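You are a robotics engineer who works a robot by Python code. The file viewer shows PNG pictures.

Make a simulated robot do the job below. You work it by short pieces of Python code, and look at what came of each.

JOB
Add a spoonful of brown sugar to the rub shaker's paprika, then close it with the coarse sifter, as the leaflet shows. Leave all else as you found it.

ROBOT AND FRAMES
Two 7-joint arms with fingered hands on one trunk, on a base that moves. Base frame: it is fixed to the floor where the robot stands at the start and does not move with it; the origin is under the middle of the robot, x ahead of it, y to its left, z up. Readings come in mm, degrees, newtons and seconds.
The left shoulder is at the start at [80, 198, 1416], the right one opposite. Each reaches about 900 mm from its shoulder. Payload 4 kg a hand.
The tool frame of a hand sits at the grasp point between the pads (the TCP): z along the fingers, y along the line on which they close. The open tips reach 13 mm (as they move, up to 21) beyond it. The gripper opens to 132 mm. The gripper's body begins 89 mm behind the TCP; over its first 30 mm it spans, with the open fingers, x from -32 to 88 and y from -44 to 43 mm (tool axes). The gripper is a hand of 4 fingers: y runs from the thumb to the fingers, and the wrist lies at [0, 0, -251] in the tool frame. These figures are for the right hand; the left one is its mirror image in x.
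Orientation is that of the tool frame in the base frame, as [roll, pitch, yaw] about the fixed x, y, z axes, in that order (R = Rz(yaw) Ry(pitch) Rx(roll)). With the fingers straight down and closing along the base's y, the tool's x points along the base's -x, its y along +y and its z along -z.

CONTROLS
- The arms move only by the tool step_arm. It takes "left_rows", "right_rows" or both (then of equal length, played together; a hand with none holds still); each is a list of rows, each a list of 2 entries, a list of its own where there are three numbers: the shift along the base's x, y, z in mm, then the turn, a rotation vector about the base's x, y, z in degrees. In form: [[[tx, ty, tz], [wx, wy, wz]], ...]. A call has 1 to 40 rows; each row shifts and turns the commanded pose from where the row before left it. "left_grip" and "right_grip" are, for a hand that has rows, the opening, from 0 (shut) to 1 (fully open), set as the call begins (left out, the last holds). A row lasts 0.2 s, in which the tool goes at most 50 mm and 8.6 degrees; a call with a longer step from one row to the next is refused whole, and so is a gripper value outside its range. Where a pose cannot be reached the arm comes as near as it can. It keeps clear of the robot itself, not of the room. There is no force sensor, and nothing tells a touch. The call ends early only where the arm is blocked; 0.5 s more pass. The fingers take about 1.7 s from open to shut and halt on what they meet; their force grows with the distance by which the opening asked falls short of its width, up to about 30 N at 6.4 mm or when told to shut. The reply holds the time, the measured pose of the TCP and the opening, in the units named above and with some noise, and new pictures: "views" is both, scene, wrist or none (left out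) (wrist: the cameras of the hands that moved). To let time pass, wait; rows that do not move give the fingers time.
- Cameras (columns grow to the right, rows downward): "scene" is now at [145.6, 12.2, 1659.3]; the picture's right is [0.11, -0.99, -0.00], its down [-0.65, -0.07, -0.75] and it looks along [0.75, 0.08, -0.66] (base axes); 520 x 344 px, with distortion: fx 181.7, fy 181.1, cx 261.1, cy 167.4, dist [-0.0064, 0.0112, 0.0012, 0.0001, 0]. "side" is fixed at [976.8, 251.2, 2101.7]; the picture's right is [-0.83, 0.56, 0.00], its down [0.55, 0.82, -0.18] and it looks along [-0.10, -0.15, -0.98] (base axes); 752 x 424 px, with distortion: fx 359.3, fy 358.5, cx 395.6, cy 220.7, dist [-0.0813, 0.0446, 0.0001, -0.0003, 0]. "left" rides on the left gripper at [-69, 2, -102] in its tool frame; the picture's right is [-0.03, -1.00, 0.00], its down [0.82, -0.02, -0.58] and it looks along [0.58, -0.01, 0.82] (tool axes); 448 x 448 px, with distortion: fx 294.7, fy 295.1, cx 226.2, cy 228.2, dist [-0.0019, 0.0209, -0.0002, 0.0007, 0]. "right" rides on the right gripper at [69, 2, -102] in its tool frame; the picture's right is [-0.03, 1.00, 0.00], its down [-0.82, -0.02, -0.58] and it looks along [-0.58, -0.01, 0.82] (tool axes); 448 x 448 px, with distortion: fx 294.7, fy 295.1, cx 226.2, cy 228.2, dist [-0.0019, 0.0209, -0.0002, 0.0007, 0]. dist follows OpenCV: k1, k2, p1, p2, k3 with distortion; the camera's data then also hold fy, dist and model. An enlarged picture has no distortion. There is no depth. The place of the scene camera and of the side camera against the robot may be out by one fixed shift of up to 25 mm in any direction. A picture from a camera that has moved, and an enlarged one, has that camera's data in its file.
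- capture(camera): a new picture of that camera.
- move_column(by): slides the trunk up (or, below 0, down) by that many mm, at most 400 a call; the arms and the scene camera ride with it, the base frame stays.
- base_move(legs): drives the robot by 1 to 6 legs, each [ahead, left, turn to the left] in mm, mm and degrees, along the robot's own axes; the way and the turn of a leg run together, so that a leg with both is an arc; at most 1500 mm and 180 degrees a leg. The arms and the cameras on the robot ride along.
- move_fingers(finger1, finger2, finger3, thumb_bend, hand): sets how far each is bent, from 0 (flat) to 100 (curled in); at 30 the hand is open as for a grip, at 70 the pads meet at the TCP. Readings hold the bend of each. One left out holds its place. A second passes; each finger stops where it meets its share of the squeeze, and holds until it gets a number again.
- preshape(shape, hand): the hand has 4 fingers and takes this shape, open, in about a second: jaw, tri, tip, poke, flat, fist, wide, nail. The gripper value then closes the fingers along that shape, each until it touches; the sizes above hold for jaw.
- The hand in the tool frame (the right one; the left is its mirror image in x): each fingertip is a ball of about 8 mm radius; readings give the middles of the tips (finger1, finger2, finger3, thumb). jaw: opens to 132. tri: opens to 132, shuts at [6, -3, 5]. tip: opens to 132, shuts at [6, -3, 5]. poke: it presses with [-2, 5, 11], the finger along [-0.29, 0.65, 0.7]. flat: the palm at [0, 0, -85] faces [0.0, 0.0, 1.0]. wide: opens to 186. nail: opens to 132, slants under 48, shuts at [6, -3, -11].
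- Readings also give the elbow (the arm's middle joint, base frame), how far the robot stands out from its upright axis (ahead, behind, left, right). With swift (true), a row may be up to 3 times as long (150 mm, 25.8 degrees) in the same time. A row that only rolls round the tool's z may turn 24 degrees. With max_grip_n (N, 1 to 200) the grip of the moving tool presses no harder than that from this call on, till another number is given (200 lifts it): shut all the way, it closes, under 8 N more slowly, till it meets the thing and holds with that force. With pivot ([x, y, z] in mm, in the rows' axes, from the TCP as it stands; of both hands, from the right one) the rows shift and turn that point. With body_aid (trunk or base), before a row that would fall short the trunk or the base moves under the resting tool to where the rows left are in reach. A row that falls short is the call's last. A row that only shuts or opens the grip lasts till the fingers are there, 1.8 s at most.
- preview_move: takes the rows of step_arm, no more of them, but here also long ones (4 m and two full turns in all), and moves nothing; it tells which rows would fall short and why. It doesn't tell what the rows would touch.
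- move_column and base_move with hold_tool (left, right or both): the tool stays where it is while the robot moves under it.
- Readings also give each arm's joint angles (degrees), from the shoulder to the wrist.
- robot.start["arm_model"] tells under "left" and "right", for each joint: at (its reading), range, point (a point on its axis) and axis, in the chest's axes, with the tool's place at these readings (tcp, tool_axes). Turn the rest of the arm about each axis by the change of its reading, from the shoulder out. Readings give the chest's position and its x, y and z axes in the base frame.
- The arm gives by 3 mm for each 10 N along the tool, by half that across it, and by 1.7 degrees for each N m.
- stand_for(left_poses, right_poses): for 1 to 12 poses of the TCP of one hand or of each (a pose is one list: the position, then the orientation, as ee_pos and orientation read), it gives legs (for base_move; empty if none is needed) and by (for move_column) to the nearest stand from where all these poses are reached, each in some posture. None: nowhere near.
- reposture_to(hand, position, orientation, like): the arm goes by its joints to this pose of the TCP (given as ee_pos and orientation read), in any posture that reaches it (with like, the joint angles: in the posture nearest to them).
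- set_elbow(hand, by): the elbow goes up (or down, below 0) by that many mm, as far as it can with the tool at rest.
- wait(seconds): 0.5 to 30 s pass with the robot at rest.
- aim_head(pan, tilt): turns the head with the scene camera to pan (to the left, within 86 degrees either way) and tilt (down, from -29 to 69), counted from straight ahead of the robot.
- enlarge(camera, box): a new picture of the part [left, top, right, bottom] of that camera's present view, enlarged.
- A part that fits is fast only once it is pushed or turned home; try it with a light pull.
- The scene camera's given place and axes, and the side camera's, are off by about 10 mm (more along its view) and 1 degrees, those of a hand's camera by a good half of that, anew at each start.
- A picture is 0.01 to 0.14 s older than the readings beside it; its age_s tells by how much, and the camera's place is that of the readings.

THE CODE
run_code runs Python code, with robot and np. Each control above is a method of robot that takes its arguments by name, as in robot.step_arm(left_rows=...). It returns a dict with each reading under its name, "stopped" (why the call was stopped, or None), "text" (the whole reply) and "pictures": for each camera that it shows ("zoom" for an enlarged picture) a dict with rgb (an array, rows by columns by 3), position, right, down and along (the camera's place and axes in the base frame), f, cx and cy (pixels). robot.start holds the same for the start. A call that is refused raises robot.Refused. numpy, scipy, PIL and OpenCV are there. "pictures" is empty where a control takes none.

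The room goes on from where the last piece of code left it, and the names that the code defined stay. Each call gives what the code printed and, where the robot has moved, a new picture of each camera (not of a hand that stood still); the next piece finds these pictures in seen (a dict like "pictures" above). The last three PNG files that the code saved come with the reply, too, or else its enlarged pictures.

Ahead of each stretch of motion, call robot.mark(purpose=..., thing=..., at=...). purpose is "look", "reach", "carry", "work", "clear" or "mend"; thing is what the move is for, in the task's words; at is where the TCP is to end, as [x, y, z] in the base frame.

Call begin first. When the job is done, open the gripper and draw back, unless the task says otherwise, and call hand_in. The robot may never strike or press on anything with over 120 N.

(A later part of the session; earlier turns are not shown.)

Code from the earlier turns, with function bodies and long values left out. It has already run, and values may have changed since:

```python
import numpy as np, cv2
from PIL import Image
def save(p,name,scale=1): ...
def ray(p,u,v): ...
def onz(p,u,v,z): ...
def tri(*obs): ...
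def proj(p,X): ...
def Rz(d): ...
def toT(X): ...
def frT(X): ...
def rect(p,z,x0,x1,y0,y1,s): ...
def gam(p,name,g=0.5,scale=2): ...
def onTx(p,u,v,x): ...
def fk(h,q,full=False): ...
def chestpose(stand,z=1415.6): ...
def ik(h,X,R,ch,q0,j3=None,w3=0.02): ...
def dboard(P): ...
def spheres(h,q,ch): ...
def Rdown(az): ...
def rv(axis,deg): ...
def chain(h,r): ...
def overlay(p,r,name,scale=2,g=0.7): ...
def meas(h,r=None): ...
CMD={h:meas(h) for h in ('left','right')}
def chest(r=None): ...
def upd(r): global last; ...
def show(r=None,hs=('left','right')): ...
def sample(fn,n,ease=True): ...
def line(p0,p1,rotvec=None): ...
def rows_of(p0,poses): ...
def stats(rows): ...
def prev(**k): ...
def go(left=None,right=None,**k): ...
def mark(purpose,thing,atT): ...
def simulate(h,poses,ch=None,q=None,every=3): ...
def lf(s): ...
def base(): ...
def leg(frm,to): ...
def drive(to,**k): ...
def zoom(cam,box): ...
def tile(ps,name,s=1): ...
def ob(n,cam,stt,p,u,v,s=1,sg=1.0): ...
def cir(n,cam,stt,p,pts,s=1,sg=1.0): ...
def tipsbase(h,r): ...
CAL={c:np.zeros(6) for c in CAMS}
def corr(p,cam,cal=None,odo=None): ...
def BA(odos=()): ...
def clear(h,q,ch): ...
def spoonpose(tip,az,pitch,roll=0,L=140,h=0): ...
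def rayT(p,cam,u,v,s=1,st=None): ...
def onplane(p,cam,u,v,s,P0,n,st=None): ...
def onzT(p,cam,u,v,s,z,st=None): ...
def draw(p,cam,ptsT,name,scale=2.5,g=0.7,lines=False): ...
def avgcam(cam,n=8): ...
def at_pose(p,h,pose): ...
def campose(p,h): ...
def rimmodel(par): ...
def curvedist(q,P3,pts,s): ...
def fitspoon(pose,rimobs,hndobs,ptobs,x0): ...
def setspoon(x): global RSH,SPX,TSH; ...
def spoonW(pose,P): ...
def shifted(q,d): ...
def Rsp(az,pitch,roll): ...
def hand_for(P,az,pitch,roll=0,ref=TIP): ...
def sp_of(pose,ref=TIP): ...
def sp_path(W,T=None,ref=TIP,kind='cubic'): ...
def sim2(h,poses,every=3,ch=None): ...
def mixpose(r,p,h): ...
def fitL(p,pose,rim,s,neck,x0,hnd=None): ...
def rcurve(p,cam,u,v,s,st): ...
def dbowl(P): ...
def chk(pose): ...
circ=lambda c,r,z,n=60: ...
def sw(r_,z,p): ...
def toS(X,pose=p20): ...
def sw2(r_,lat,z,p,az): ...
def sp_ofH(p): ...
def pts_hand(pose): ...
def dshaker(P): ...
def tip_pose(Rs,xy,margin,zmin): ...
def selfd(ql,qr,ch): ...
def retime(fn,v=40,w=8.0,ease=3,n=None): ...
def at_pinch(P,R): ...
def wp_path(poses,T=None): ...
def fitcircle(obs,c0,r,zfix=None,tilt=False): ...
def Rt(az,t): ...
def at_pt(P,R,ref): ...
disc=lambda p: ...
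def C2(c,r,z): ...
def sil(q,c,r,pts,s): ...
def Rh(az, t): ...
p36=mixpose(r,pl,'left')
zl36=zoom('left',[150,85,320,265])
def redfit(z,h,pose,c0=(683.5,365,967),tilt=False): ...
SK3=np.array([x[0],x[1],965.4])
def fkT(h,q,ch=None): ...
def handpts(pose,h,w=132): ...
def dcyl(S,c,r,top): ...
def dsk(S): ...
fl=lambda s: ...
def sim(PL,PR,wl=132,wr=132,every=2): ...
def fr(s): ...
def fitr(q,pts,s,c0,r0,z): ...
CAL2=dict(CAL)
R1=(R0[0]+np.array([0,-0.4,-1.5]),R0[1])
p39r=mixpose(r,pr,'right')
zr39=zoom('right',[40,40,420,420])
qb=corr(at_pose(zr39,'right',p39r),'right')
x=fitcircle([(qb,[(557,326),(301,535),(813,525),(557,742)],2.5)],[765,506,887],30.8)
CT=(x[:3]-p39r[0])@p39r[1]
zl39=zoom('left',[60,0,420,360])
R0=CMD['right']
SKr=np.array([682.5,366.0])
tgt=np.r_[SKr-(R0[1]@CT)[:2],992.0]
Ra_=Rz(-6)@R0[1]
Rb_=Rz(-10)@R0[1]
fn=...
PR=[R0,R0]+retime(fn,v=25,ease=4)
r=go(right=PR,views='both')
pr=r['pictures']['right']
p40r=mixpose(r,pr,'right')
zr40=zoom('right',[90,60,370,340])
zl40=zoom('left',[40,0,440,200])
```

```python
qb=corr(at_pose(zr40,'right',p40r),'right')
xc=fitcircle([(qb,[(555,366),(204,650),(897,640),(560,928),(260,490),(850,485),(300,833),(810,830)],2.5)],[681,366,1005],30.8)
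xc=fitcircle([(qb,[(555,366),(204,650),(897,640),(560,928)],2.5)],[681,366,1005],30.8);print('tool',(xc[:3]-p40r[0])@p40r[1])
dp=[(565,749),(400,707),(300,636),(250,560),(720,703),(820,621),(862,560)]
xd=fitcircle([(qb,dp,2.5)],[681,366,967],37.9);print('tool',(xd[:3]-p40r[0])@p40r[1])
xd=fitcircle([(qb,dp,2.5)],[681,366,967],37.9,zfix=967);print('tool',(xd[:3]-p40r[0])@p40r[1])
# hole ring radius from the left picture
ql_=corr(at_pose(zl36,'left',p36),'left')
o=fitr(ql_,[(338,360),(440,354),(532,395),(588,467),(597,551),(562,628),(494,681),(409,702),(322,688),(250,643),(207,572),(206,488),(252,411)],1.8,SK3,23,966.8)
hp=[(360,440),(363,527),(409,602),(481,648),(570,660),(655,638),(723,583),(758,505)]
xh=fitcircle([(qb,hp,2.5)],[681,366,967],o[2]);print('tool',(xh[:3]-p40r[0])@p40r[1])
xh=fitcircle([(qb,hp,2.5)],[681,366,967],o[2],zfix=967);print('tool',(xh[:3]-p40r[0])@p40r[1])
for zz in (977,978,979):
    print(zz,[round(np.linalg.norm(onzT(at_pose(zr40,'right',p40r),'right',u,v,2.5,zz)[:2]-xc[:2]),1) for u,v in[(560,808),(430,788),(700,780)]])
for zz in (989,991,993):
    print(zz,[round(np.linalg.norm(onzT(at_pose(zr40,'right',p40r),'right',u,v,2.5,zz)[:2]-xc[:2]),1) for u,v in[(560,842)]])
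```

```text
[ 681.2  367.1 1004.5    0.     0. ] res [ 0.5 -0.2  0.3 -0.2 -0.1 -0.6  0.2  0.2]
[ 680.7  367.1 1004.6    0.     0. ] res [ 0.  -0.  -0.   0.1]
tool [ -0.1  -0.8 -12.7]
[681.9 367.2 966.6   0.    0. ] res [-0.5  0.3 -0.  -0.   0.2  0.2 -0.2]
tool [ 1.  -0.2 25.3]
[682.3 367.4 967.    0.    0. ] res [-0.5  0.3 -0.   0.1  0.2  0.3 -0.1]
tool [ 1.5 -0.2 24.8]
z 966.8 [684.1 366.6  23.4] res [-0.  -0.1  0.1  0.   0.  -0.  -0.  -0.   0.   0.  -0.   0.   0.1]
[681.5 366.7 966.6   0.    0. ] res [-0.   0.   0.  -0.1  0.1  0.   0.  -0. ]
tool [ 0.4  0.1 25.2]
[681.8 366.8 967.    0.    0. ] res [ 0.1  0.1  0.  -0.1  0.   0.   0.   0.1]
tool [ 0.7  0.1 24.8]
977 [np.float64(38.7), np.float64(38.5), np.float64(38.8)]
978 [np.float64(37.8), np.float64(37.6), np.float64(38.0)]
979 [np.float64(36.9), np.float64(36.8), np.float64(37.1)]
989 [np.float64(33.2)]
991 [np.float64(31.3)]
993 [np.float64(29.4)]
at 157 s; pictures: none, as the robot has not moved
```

```python
R0=CMD['right'];R1=(R0[0]+R0[1]@np.array([0.6,0.9,9.8]),R0[1])
r=go(right=sample(line(R0,R1),3,0.34),views='wrist')
show()
pr=r['pictures']['right'];p41r=mixpose(r,pr,'right')
zr41=zoom('right',[90,60,370,340]);gam(zr41,'b.png',0.6,2.5)
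zl41=zoom('left',[0,0,448,448]);im=(255*(zl41['rgb']/255.)**0.7).astype(np.uint8)[:170]
Image.fromarray(cv2.resize(im,None,fx=3,fy=3,interpolation=cv2.INTER_CUBIC)).save('a.png')
```

```text
t 158.2 stopped None base [393.4 507.8] -0.0 chest z 1414.0
left T [677.8 369.2 908.6] err [-3.  -2.5  3.6] rot err [ 0.1  0.2 -0.2] w 67.0 q [-78.8, -42.7, 41.9, 58.9, 44.1, 48.1, 32.0] clear (68, 405)
right T [682.6 366.1 982.6] err [-1.   0.9  0.4] rot err [0.  0.1 0.1] w 69.8 q [-14.5, -62.0, 72.5, 96.7, 128.4, 137.1, -157.4] clear (177, 329)
at 158 s; pictures: scene, right, side, b.png, a.png
```

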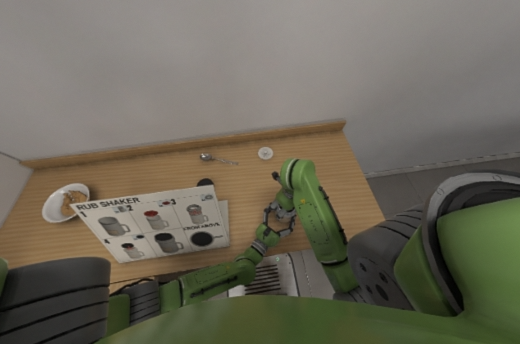

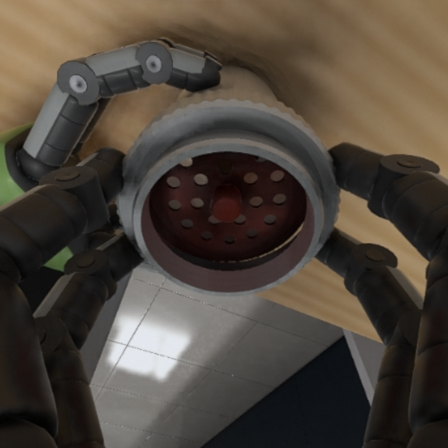

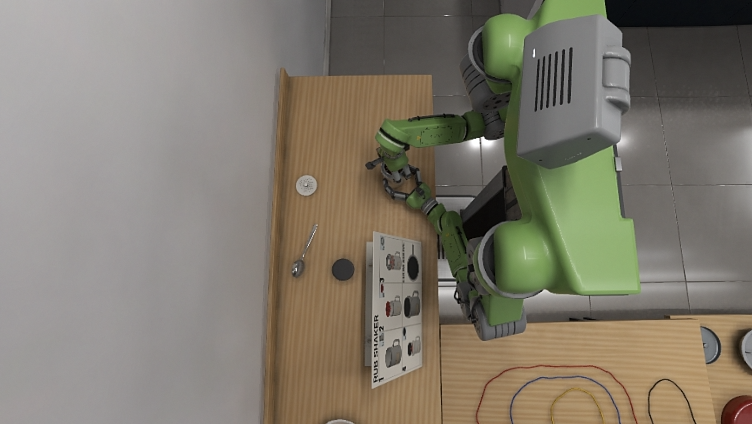

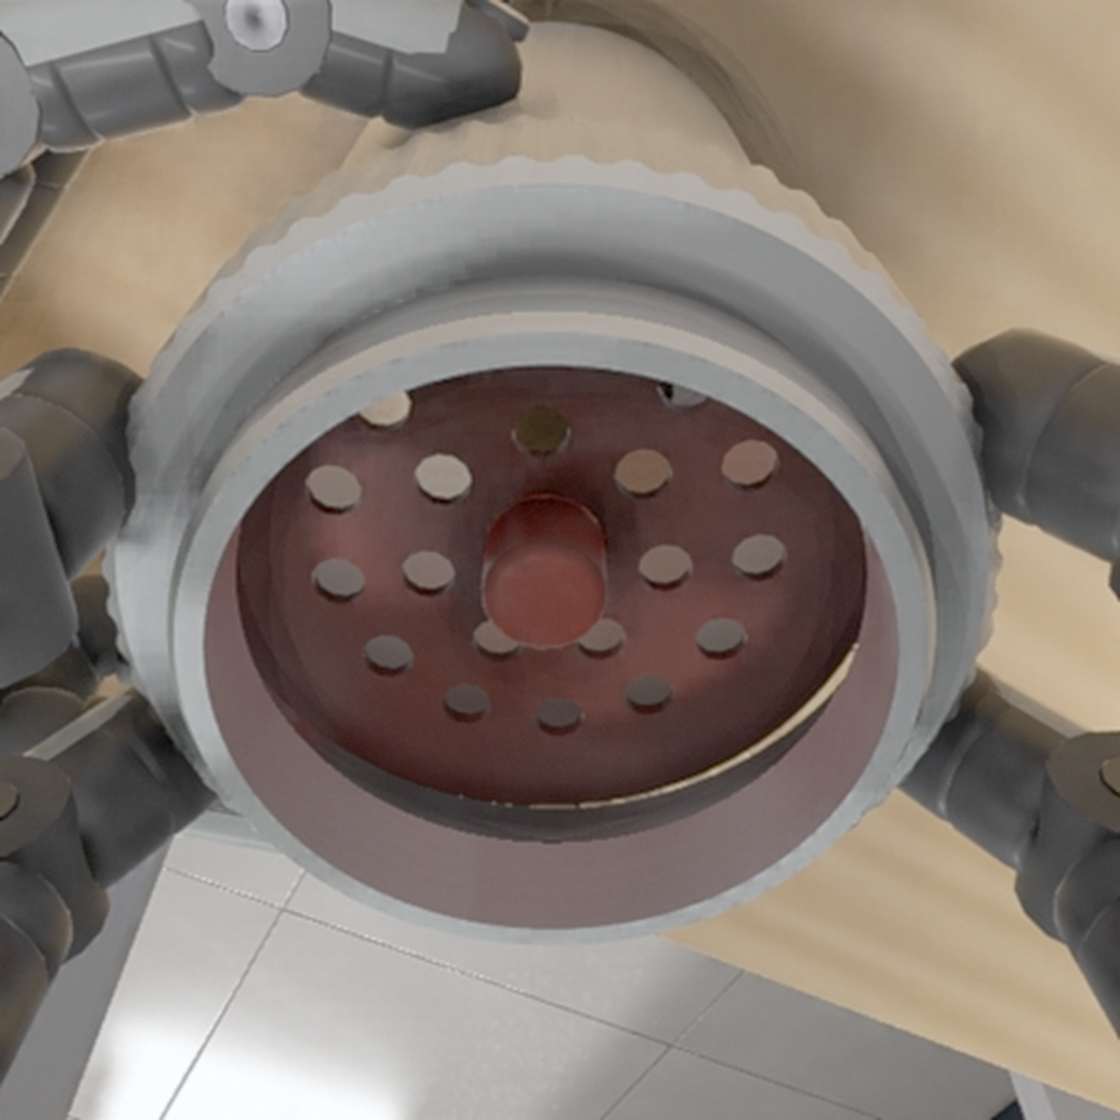

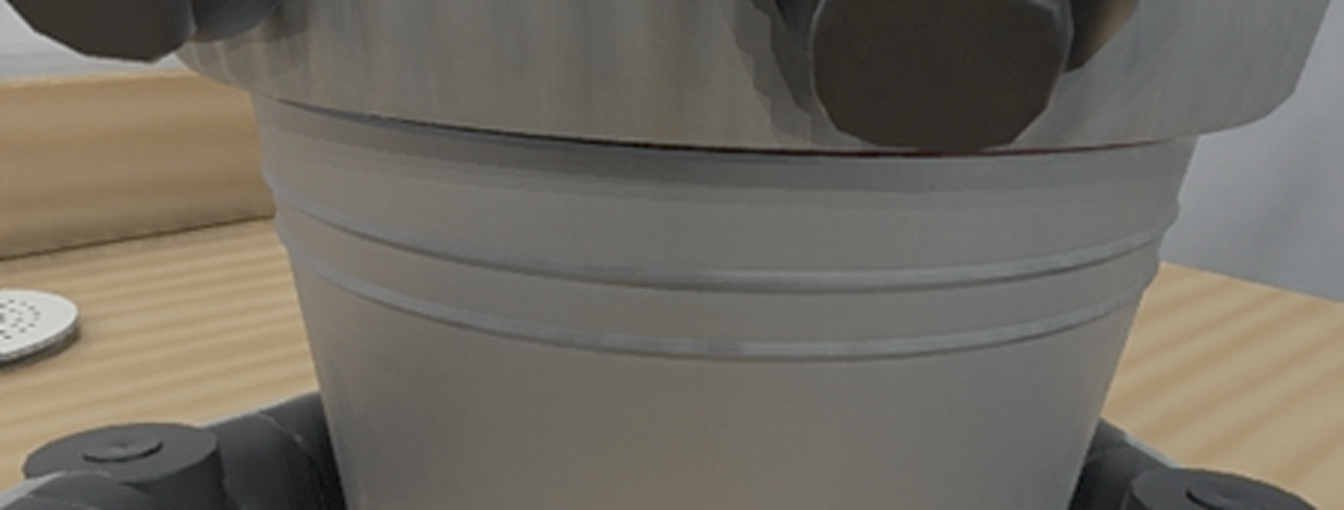

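```python
qb=corr(at_pose(zr41,'right',p41r),'right')
xc=fitcircle([(qb,[(555,366),(204,650),(897,640),(560,928)],2.5)],[681,366,1005],30.8);print('collar tool',(xc[:3]-p41r[0])@p41r[1])
hp=[(334,487),(339,578),(389,653),(466,701),(559,714),(648,693),(720,636),(758,555),(749,462)]
xh=fitcircle([(qb,hp,2.5)],[681,366,967],23.4);print('disc tool',(xh[:3]-p41r[0])@p41r[1])
print('need',xh[:3]-xc[:3])
pL=campose(zl41,'left');ql_=corr(zl41,'left')
def ang(q,u,v,s):
    a=toT(q['position']);b=onzT(zl41,'left',u,v,s,900)-a;return np.degrees(np.arctan2(b[1],b[0]))
a=[ang(ql_,*p,3) for p in[(176,50),(1296,88),(255,110),(1192,155)]];print(a)
cpos=toT(ql_['position']);D=38.1/np.sin(np.radians(abs(a[2]-a[3])/2));print('D',D,'lat',np.radians((a[0]+a[1])/2-(a[2]+a[3])/2)*D,'r collar',D*np.sin(np.radians(abs(a[0]-a[1])/2)))
zb=zoom('left',[40,0,130,60]);gam(zb,'a.png',0.7,1.5);zc=zoom('left',[358,0,448,70]);gam(zc,'b.png',0.7,1.5)
```

```text
[682.3 366.4 995.1   0.    0. ] res [ 0.  -0.  -0.   0.1]
collar tool [ -0.1  -0.8 -12.8]
[681.9 366.8 967.5   0.    0. ] res [-0.  -0.   0.1 -0.   0.  -0.1  0.   0.  -0. ]
disc tool [-0.1 -1.3 14.7]
need [ -0.3   0.4 -27.5]
[np.float64(-19.5854873720996), np.float64(-74.53629153145657), np.float64(-22.464404729720545), np.float64(-71.20376290899554)]
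D 92.336229075974 lat -0.3655134288918451 r collar 42.600959536238484
at 158 s; pictures: a.png, b.png
```

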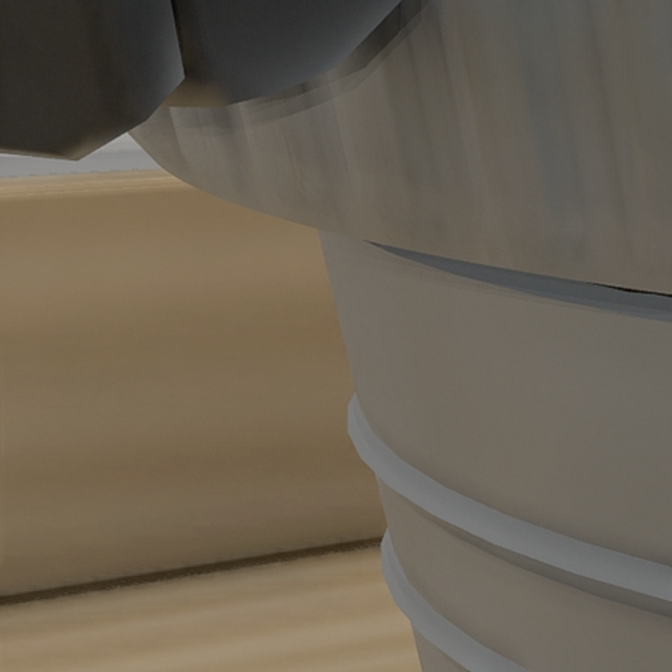

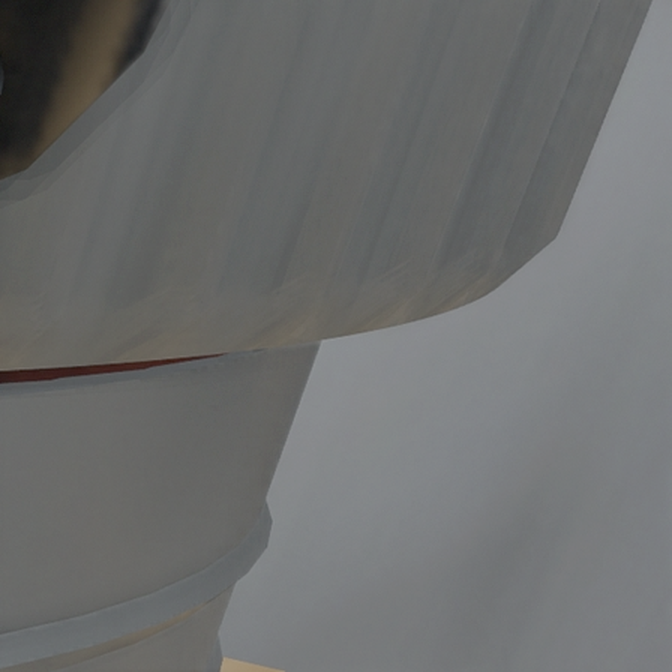

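```python
def lview(name,s=3,rows=200):
    z=zoom('left',[0,0,448,448]);im=(255*(z['rgb']/255.)**0.7).astype(np.uint8)[:rows]
    Image.fromarray(cv2.resize(im,None,fx=s,fy=s,interpolation=cv2.INTER_CUBIC)).save(name);return z
R0=CMD['right'];R1=(R0[0]+np.array([-0.1,0.5,-1.0]),R0[1]);R2=(R1[0]+[0,0,-6.0],R0[1])
r=go(right=[R1]+sample(line(R1,R2),3,False),views='wrist')
show();print(r['right_fingertips'])
pr=r['pictures']['right'];p42r=mixpose(r,pr,'right');print(p42r[0])
zr42=zoom('right',[90,60,370,340]);gam(zr42,'b.png',0.6,2.5)
zl42=lview('a.png')
```

```text
t 159.5 stopped None base [393.4 507.8] -0.0 chest z 1414.0
left T [677.9 369.1 908.6] err [-2.9 -2.6  3.6] rot err [ 0.1  0.2 -0.2] w 66.9 q [-78.8, -42.7, 41.9, 58.9, 44.1, 48.1, 32.0] clear (68, 405)
right T [681.4 366.6 975.8] err [-2.1  0.9  0.6] rot err [0.  0.1 0.1] w 69.8 q [-14.7, -61.3, 71.0, 96.8, 129.3, 135.8, -156.2] clear (176, 330)
[[17.5, 42.9, 5.3], [-17.6, 41.7, 4.7], [-17.6, -44.2, 4.5], [18.8, -44.3, 4.7]]
[681.8 366.8 975.4]
at 159 s; pictures: scene, right, side, b.png, a.png
```

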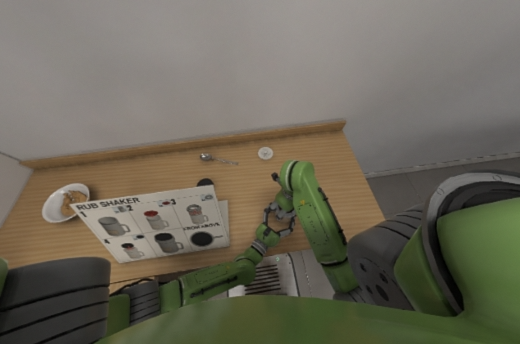

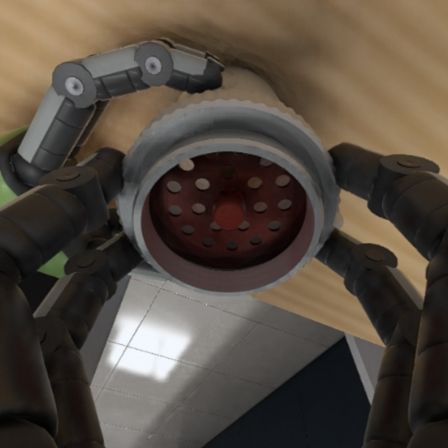

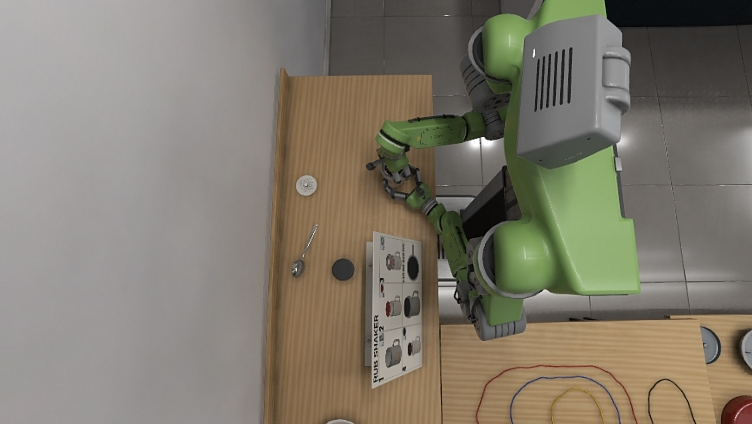

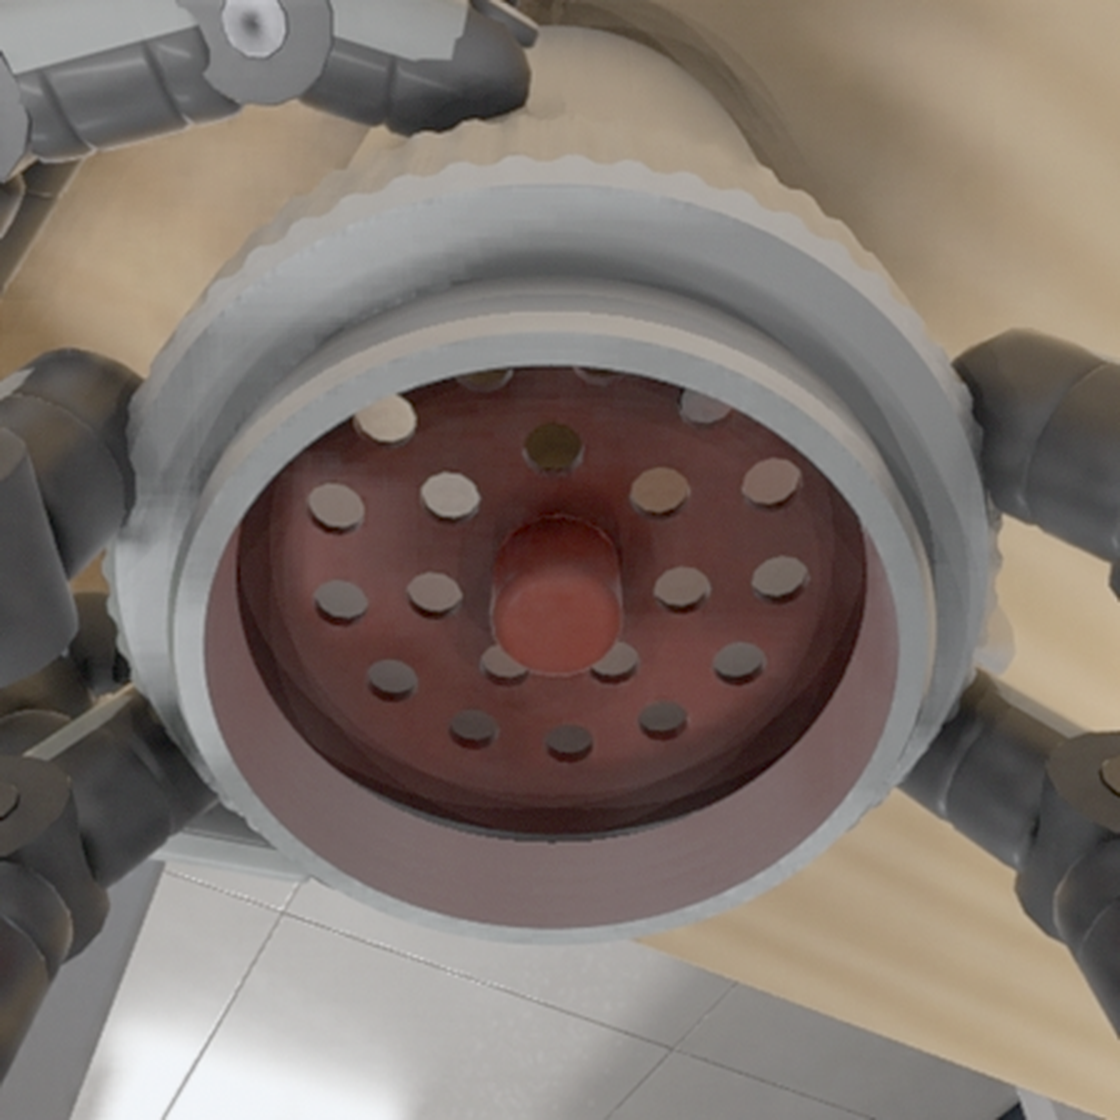

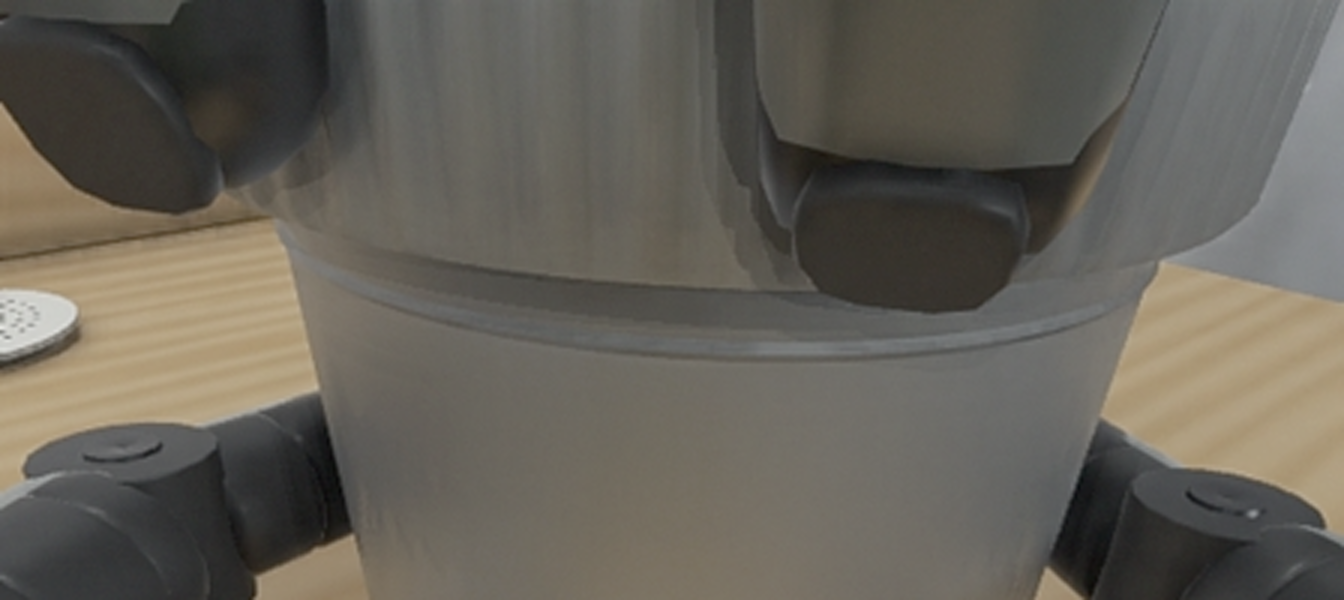

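```python
def holes(z,s,pts,pose):
    qb=corr(at_pose(z,'right',pose),'right');x=fitcircle([(qb,pts,s)],[681,366,967],23.4);t=(x[:3]-pose[0])@pose[1];print('disc tool',t);return t
t42=holes(zr42,2.5,[(336,507),(341,601),(392,679),(473,728),(569,742),(662,720),(739,661),(779,578),(771,482),(386,417)],p42r)
R0=CMD['right'];R2=(R0[0]+np.array([0.3,-0.3,-7.0]),R0[1])
r=go(right=sample(line(R0,R2),4,False),views='wrist')
show();print(r['right_fingertips'])
pr=r['pictures']['right'];p43r=mixpose(r,pr,'right');print(p43r[0])
zr43=zoom('right',[90,60,370,340]);gam(zr43,'b.png',0.6,2.5)
zl43=lview('a.png')
```

```text
[682.4 367.3 967.1   0.    0. ] res [ 0.   0.1  0.1 -0.  -0.  -0.1  0.   0.1 -0.  -0.1]
disc tool [ 0.8 -0.1  8.3]
t 160.8 stopped None base [393.3 507.8] -0.0 chest z 1415.2
left T [677.9 369.1 908.5] err [-2.9 -2.6  3.5] rot err [ 0.   0.1 -0.1] w 66.9 q [-78.5, -42.5, 41.8, 58.8, 43.8, 47.9, 32.4] clear (68, 405)
right T [681.9 365.2 974.5] err [-2.  -0.1  6.3] rot err [0.4 0.1 0.1] w 69.9 q [-14.5, -60.8, 70.7, 96.6, 129.6, 135.5, -156.2] clear (176, 329)
[[18.3, 42.5, 5.4], [-17.6, 41.7, 4.7], [-17.6, -44.2, 4.5], [18.8, -44.3, 4.7]]
[681.6 366.3 974.8]
at 161 s; pictures: scene, side, b.png, a.png
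```

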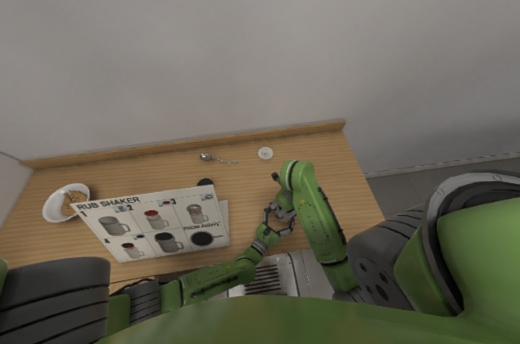

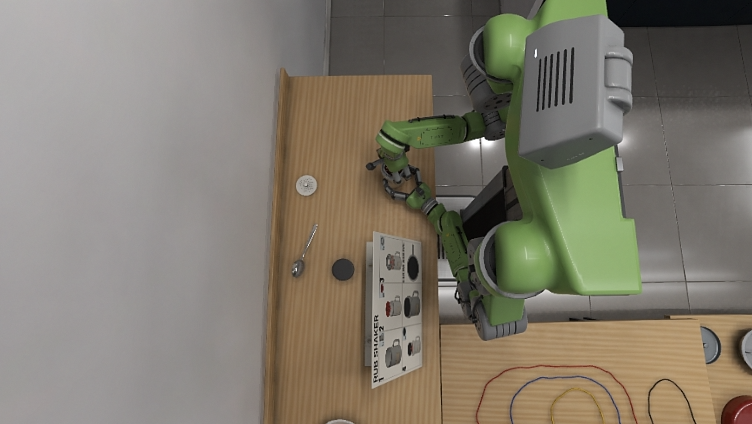

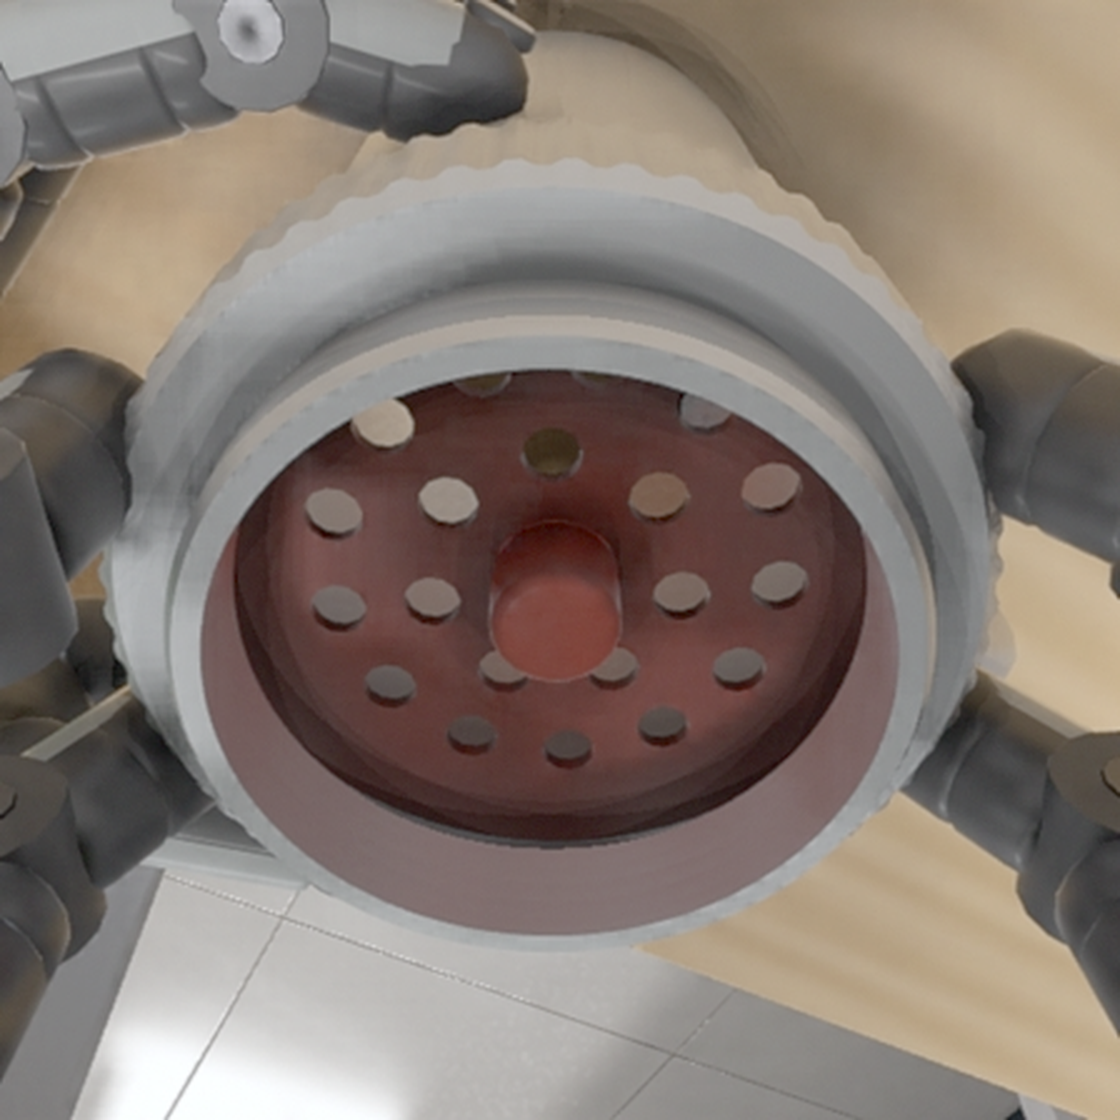

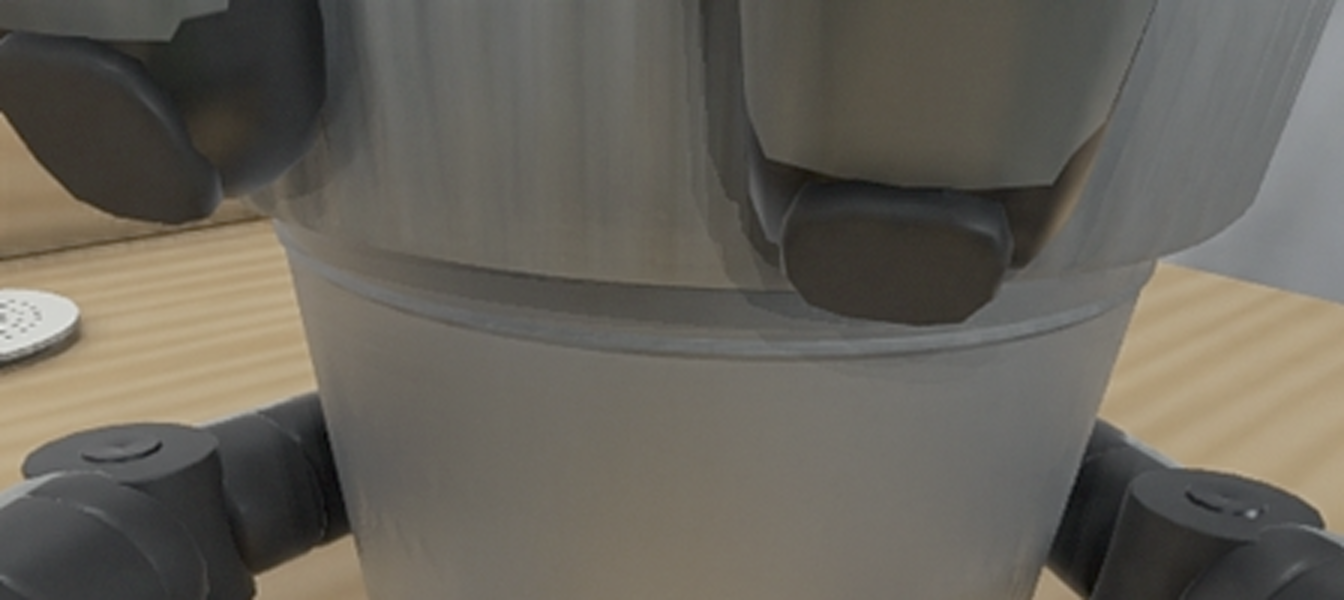

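```python
CA=np.array([0.1,-0.7,0])
def screw(p0,deg,dz,n,ease=0.15,dz0=0):
    P=p0[0]+p0[1]@CA
    def fn(s):
        R=Rz(-deg*s)@p0[1];return (P+[0,0,dz*s+dz0*min(1,s*4)]-R@CA,R)
    return sample(fn,n,ease)
try:
    print(robot.preview_move(right_rows=rows_of(CMD['right'],screw(CMD['right'],320,-3,40)))['text'])
except robot.Refused as e: print(e)
PR=screw(CMD['right'],120,-1.2,10,0.2,dz0=2.5);print(stats(rows_of(CMD['right'],PR)))
mark('work','collar',meas('right')[0]+[0,0,-7])
try:
    r=go(right=PR,views='wrist')
except robot.Refused as e:
    print('refused',e);PR=screw(CMD['right'],120,-1.2,16,0.12,dz0=2.5);r=go(right=PR,views='wrist')
show();print(r['right_fingertips'])
pr=r['pictures']['right'];p44r=mixpose(r,pr,'right');print(p44r[0])
zr44=zoom('right',[90,60,370,340]);gam(zr44,'b.png',0.6,2.5)
zl44=lview('a.png',2.5,448)
```

```text
every row is in reach
right fingertips at the last pose, as now bent (base frame): [[812.0, -96.0, 960.0], [783.0, -117.0, 960.0], [732.0, -48.0, 960.0], [762.0, -26.0, 960.0]]
(10, np.float64(1.1), np.float64(15.0))
t 163.3 stopped None base [393.4 507.8] -0.0 chest z 1414.3
left T [679.1 370.  907.5] err [-1.7 -1.7  2.5] rot err [ 0.   0.1 -0.2] w 66.9 q [-78.5, -42.6, 41.9, 58.8, 43.8, 47.7, 32.4] clear (67, 406)
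right T [682.7 367.9 973.2] err [-0.2  1.8  3.7] rot err [ 0.2 -0.2  0.3] w 69.5 q [-15.0, -45.6, 49.0, 111.0, 117.0, 151.6, -48.4] clear (187, 365)
[[17.6, 43.0, 5.3], [-17.6, 41.7, 4.7], [-17.6, -44.2, 4.5], [18.8, -44.3, 4.7]]
[682.9 368.  972.6]
at 163 s; pictures: scene, right, side, b.png, a.png
```

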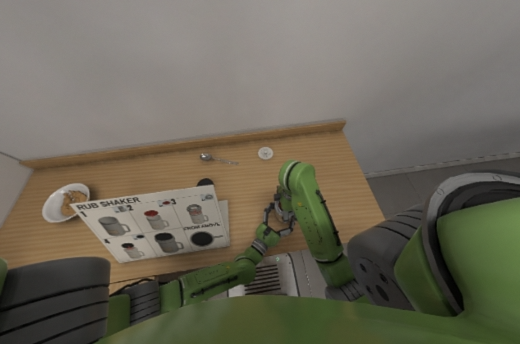

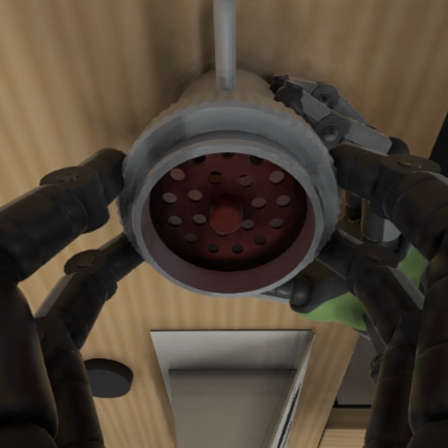

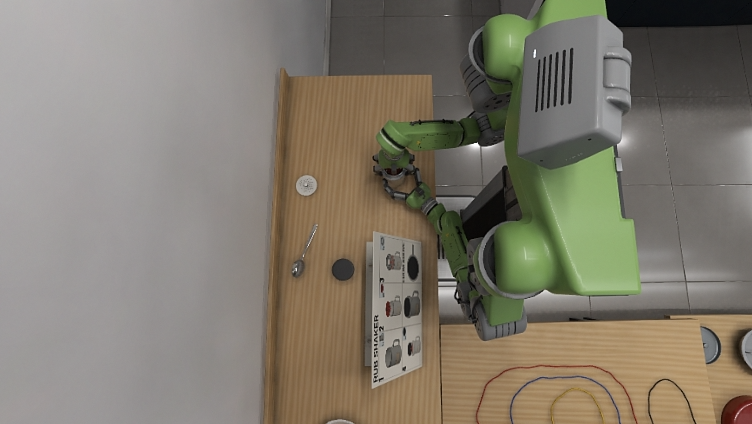

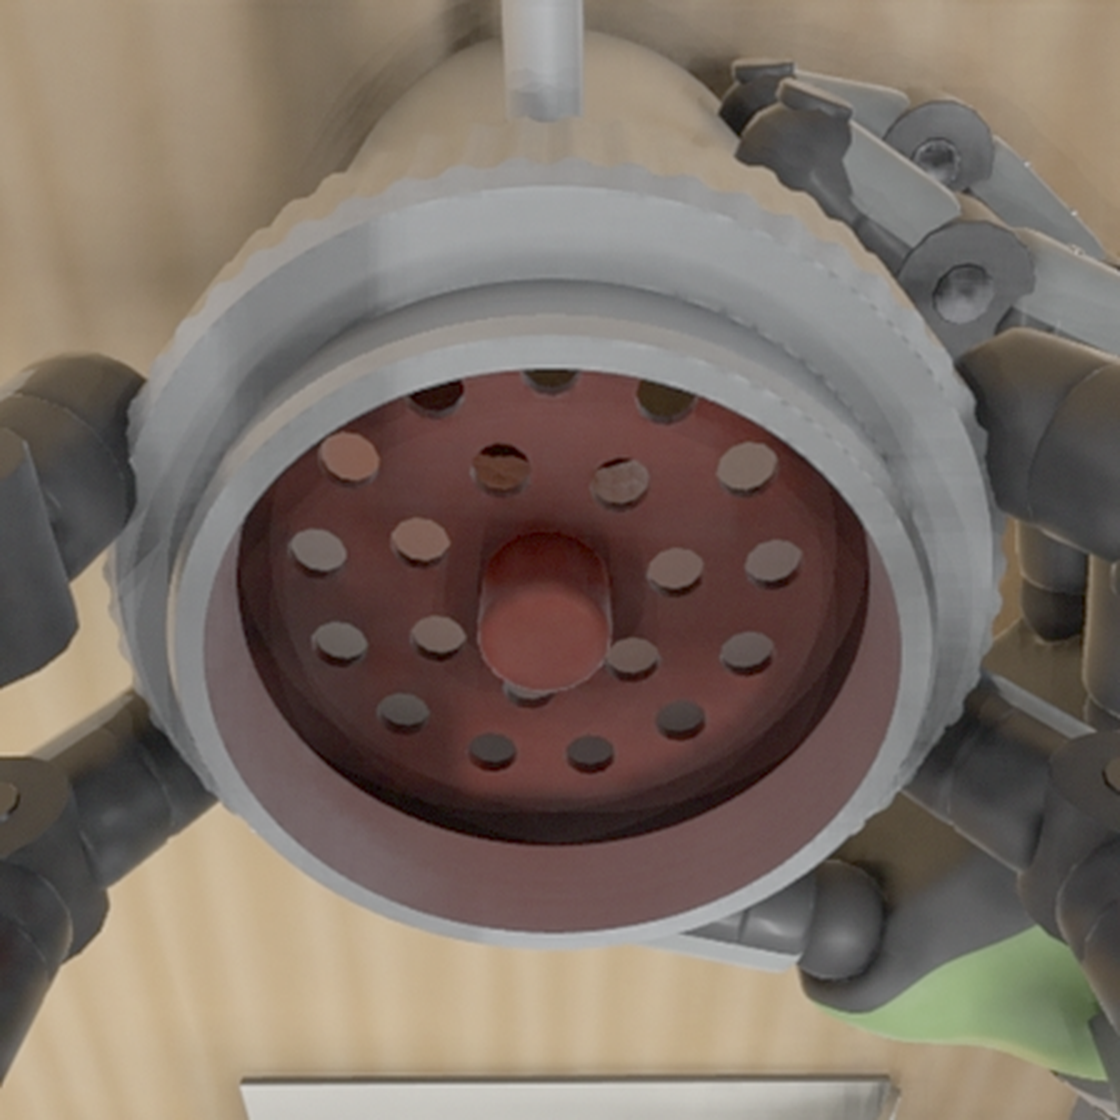

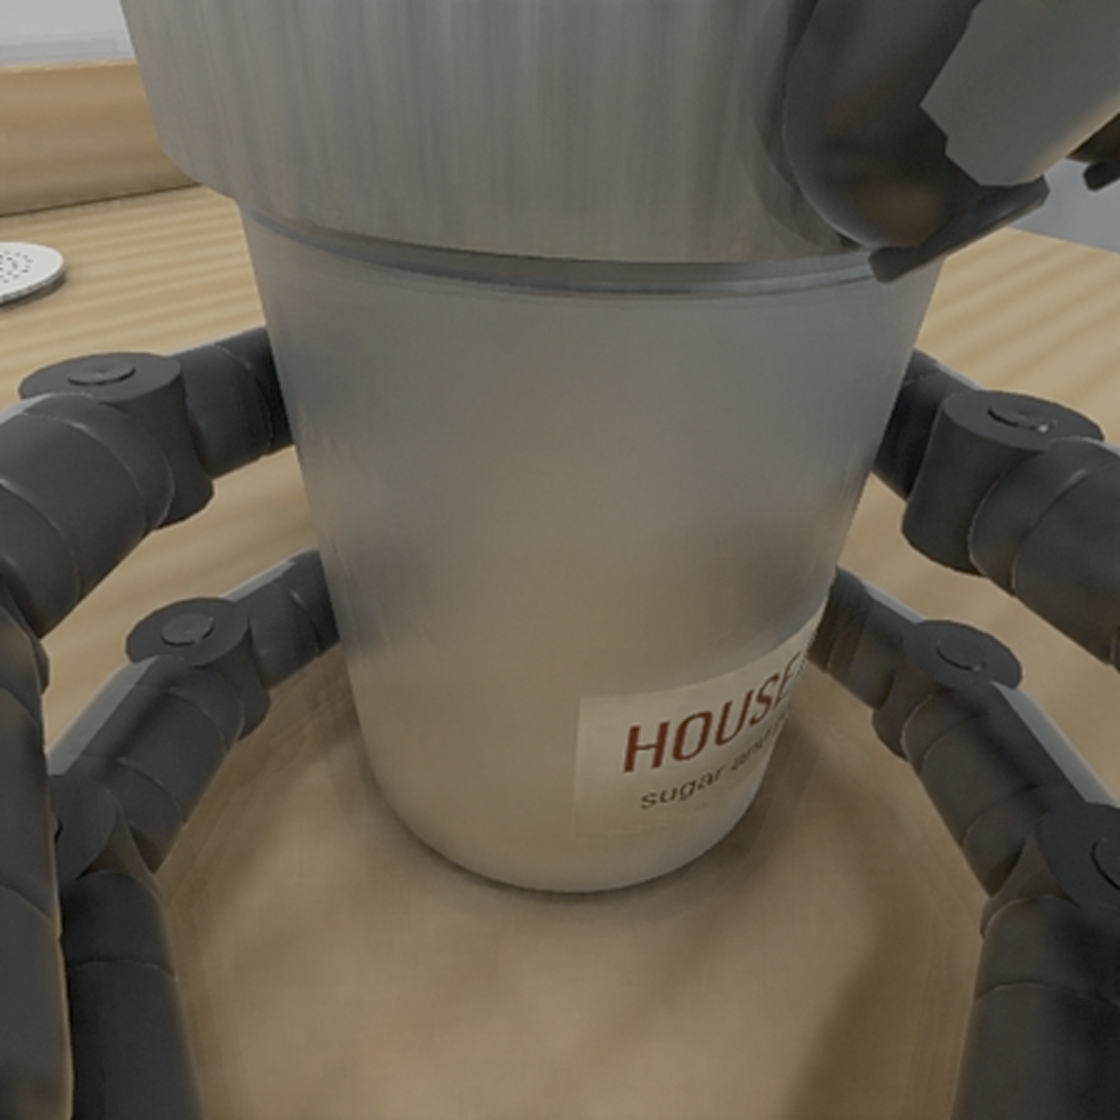

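```python
t44=holes(zr44,2.5,[(350,457),(318,550),(339,641),(403,713),(492,751),(590,752),(680,720),(746,652),(773,562),(747,466)],p44r)
PR=screw(CMD['right'],205,-1.8,15,0.17)
print(robot.preview_move(right_rows=rows_of(CMD['right'],PR))['text'])
r=go(right=PR,views='wrist')
show();print(r['right_fingertips'])
pr=r['pictures']['right'];p45r=mixpose(r,pr,'right');print(p45r[0])
zr45=zoom('right',[90,60,370,340]);gam(zr45,'b.png',0.6,2.5)
zl45=lview('a.png',2.5,448)
```

```text
[684.2 367.7 966.3   0.    0. ] res [-0.   0.   0.1 -0.  -0.1  0.  -0.1  0.1  0.1 -0.1]
disc tool [ 0.3 -1.3  6.3]
every row is in reach
right fingertips at the last pose, as now bent (base frame): [[811.0, -100.0, 964.0], [779.0, -118.0, 964.0], [734.0, -45.0, 964.0], [766.0, -25.0, 964.0]]
t 166.7 stopped None base [393.4 507.8] -0.0 chest z 1424.5
left T [678.8 370.3 907.5] err [-2.  -1.4  2.5] rot err [ 0.   0.1 -0.2] w 66.9 q [-78.6, -39.0, 35.9, 60.9, 43.5, 48.1, 32.6] clear (68, 406)
right T [683.1 365.9 971.1] err [-1.1  0.3  3.4] rot err [0.4 0.3 0.1] w 69.6 q [-14.5, -38.8, 38.4, 115.7, 114.1, 155.1, 153.4] clear (147, 359)
[[18.4, 41.7, 5.1], [-17.6, 41.7, 4.7], [-17.6, -44.2, 4.5], [18.8, -44.3, 4.7]]
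[683.  366.5 970.9]
at 167 s; pictures: scene, right, side, b.png, a.png
```

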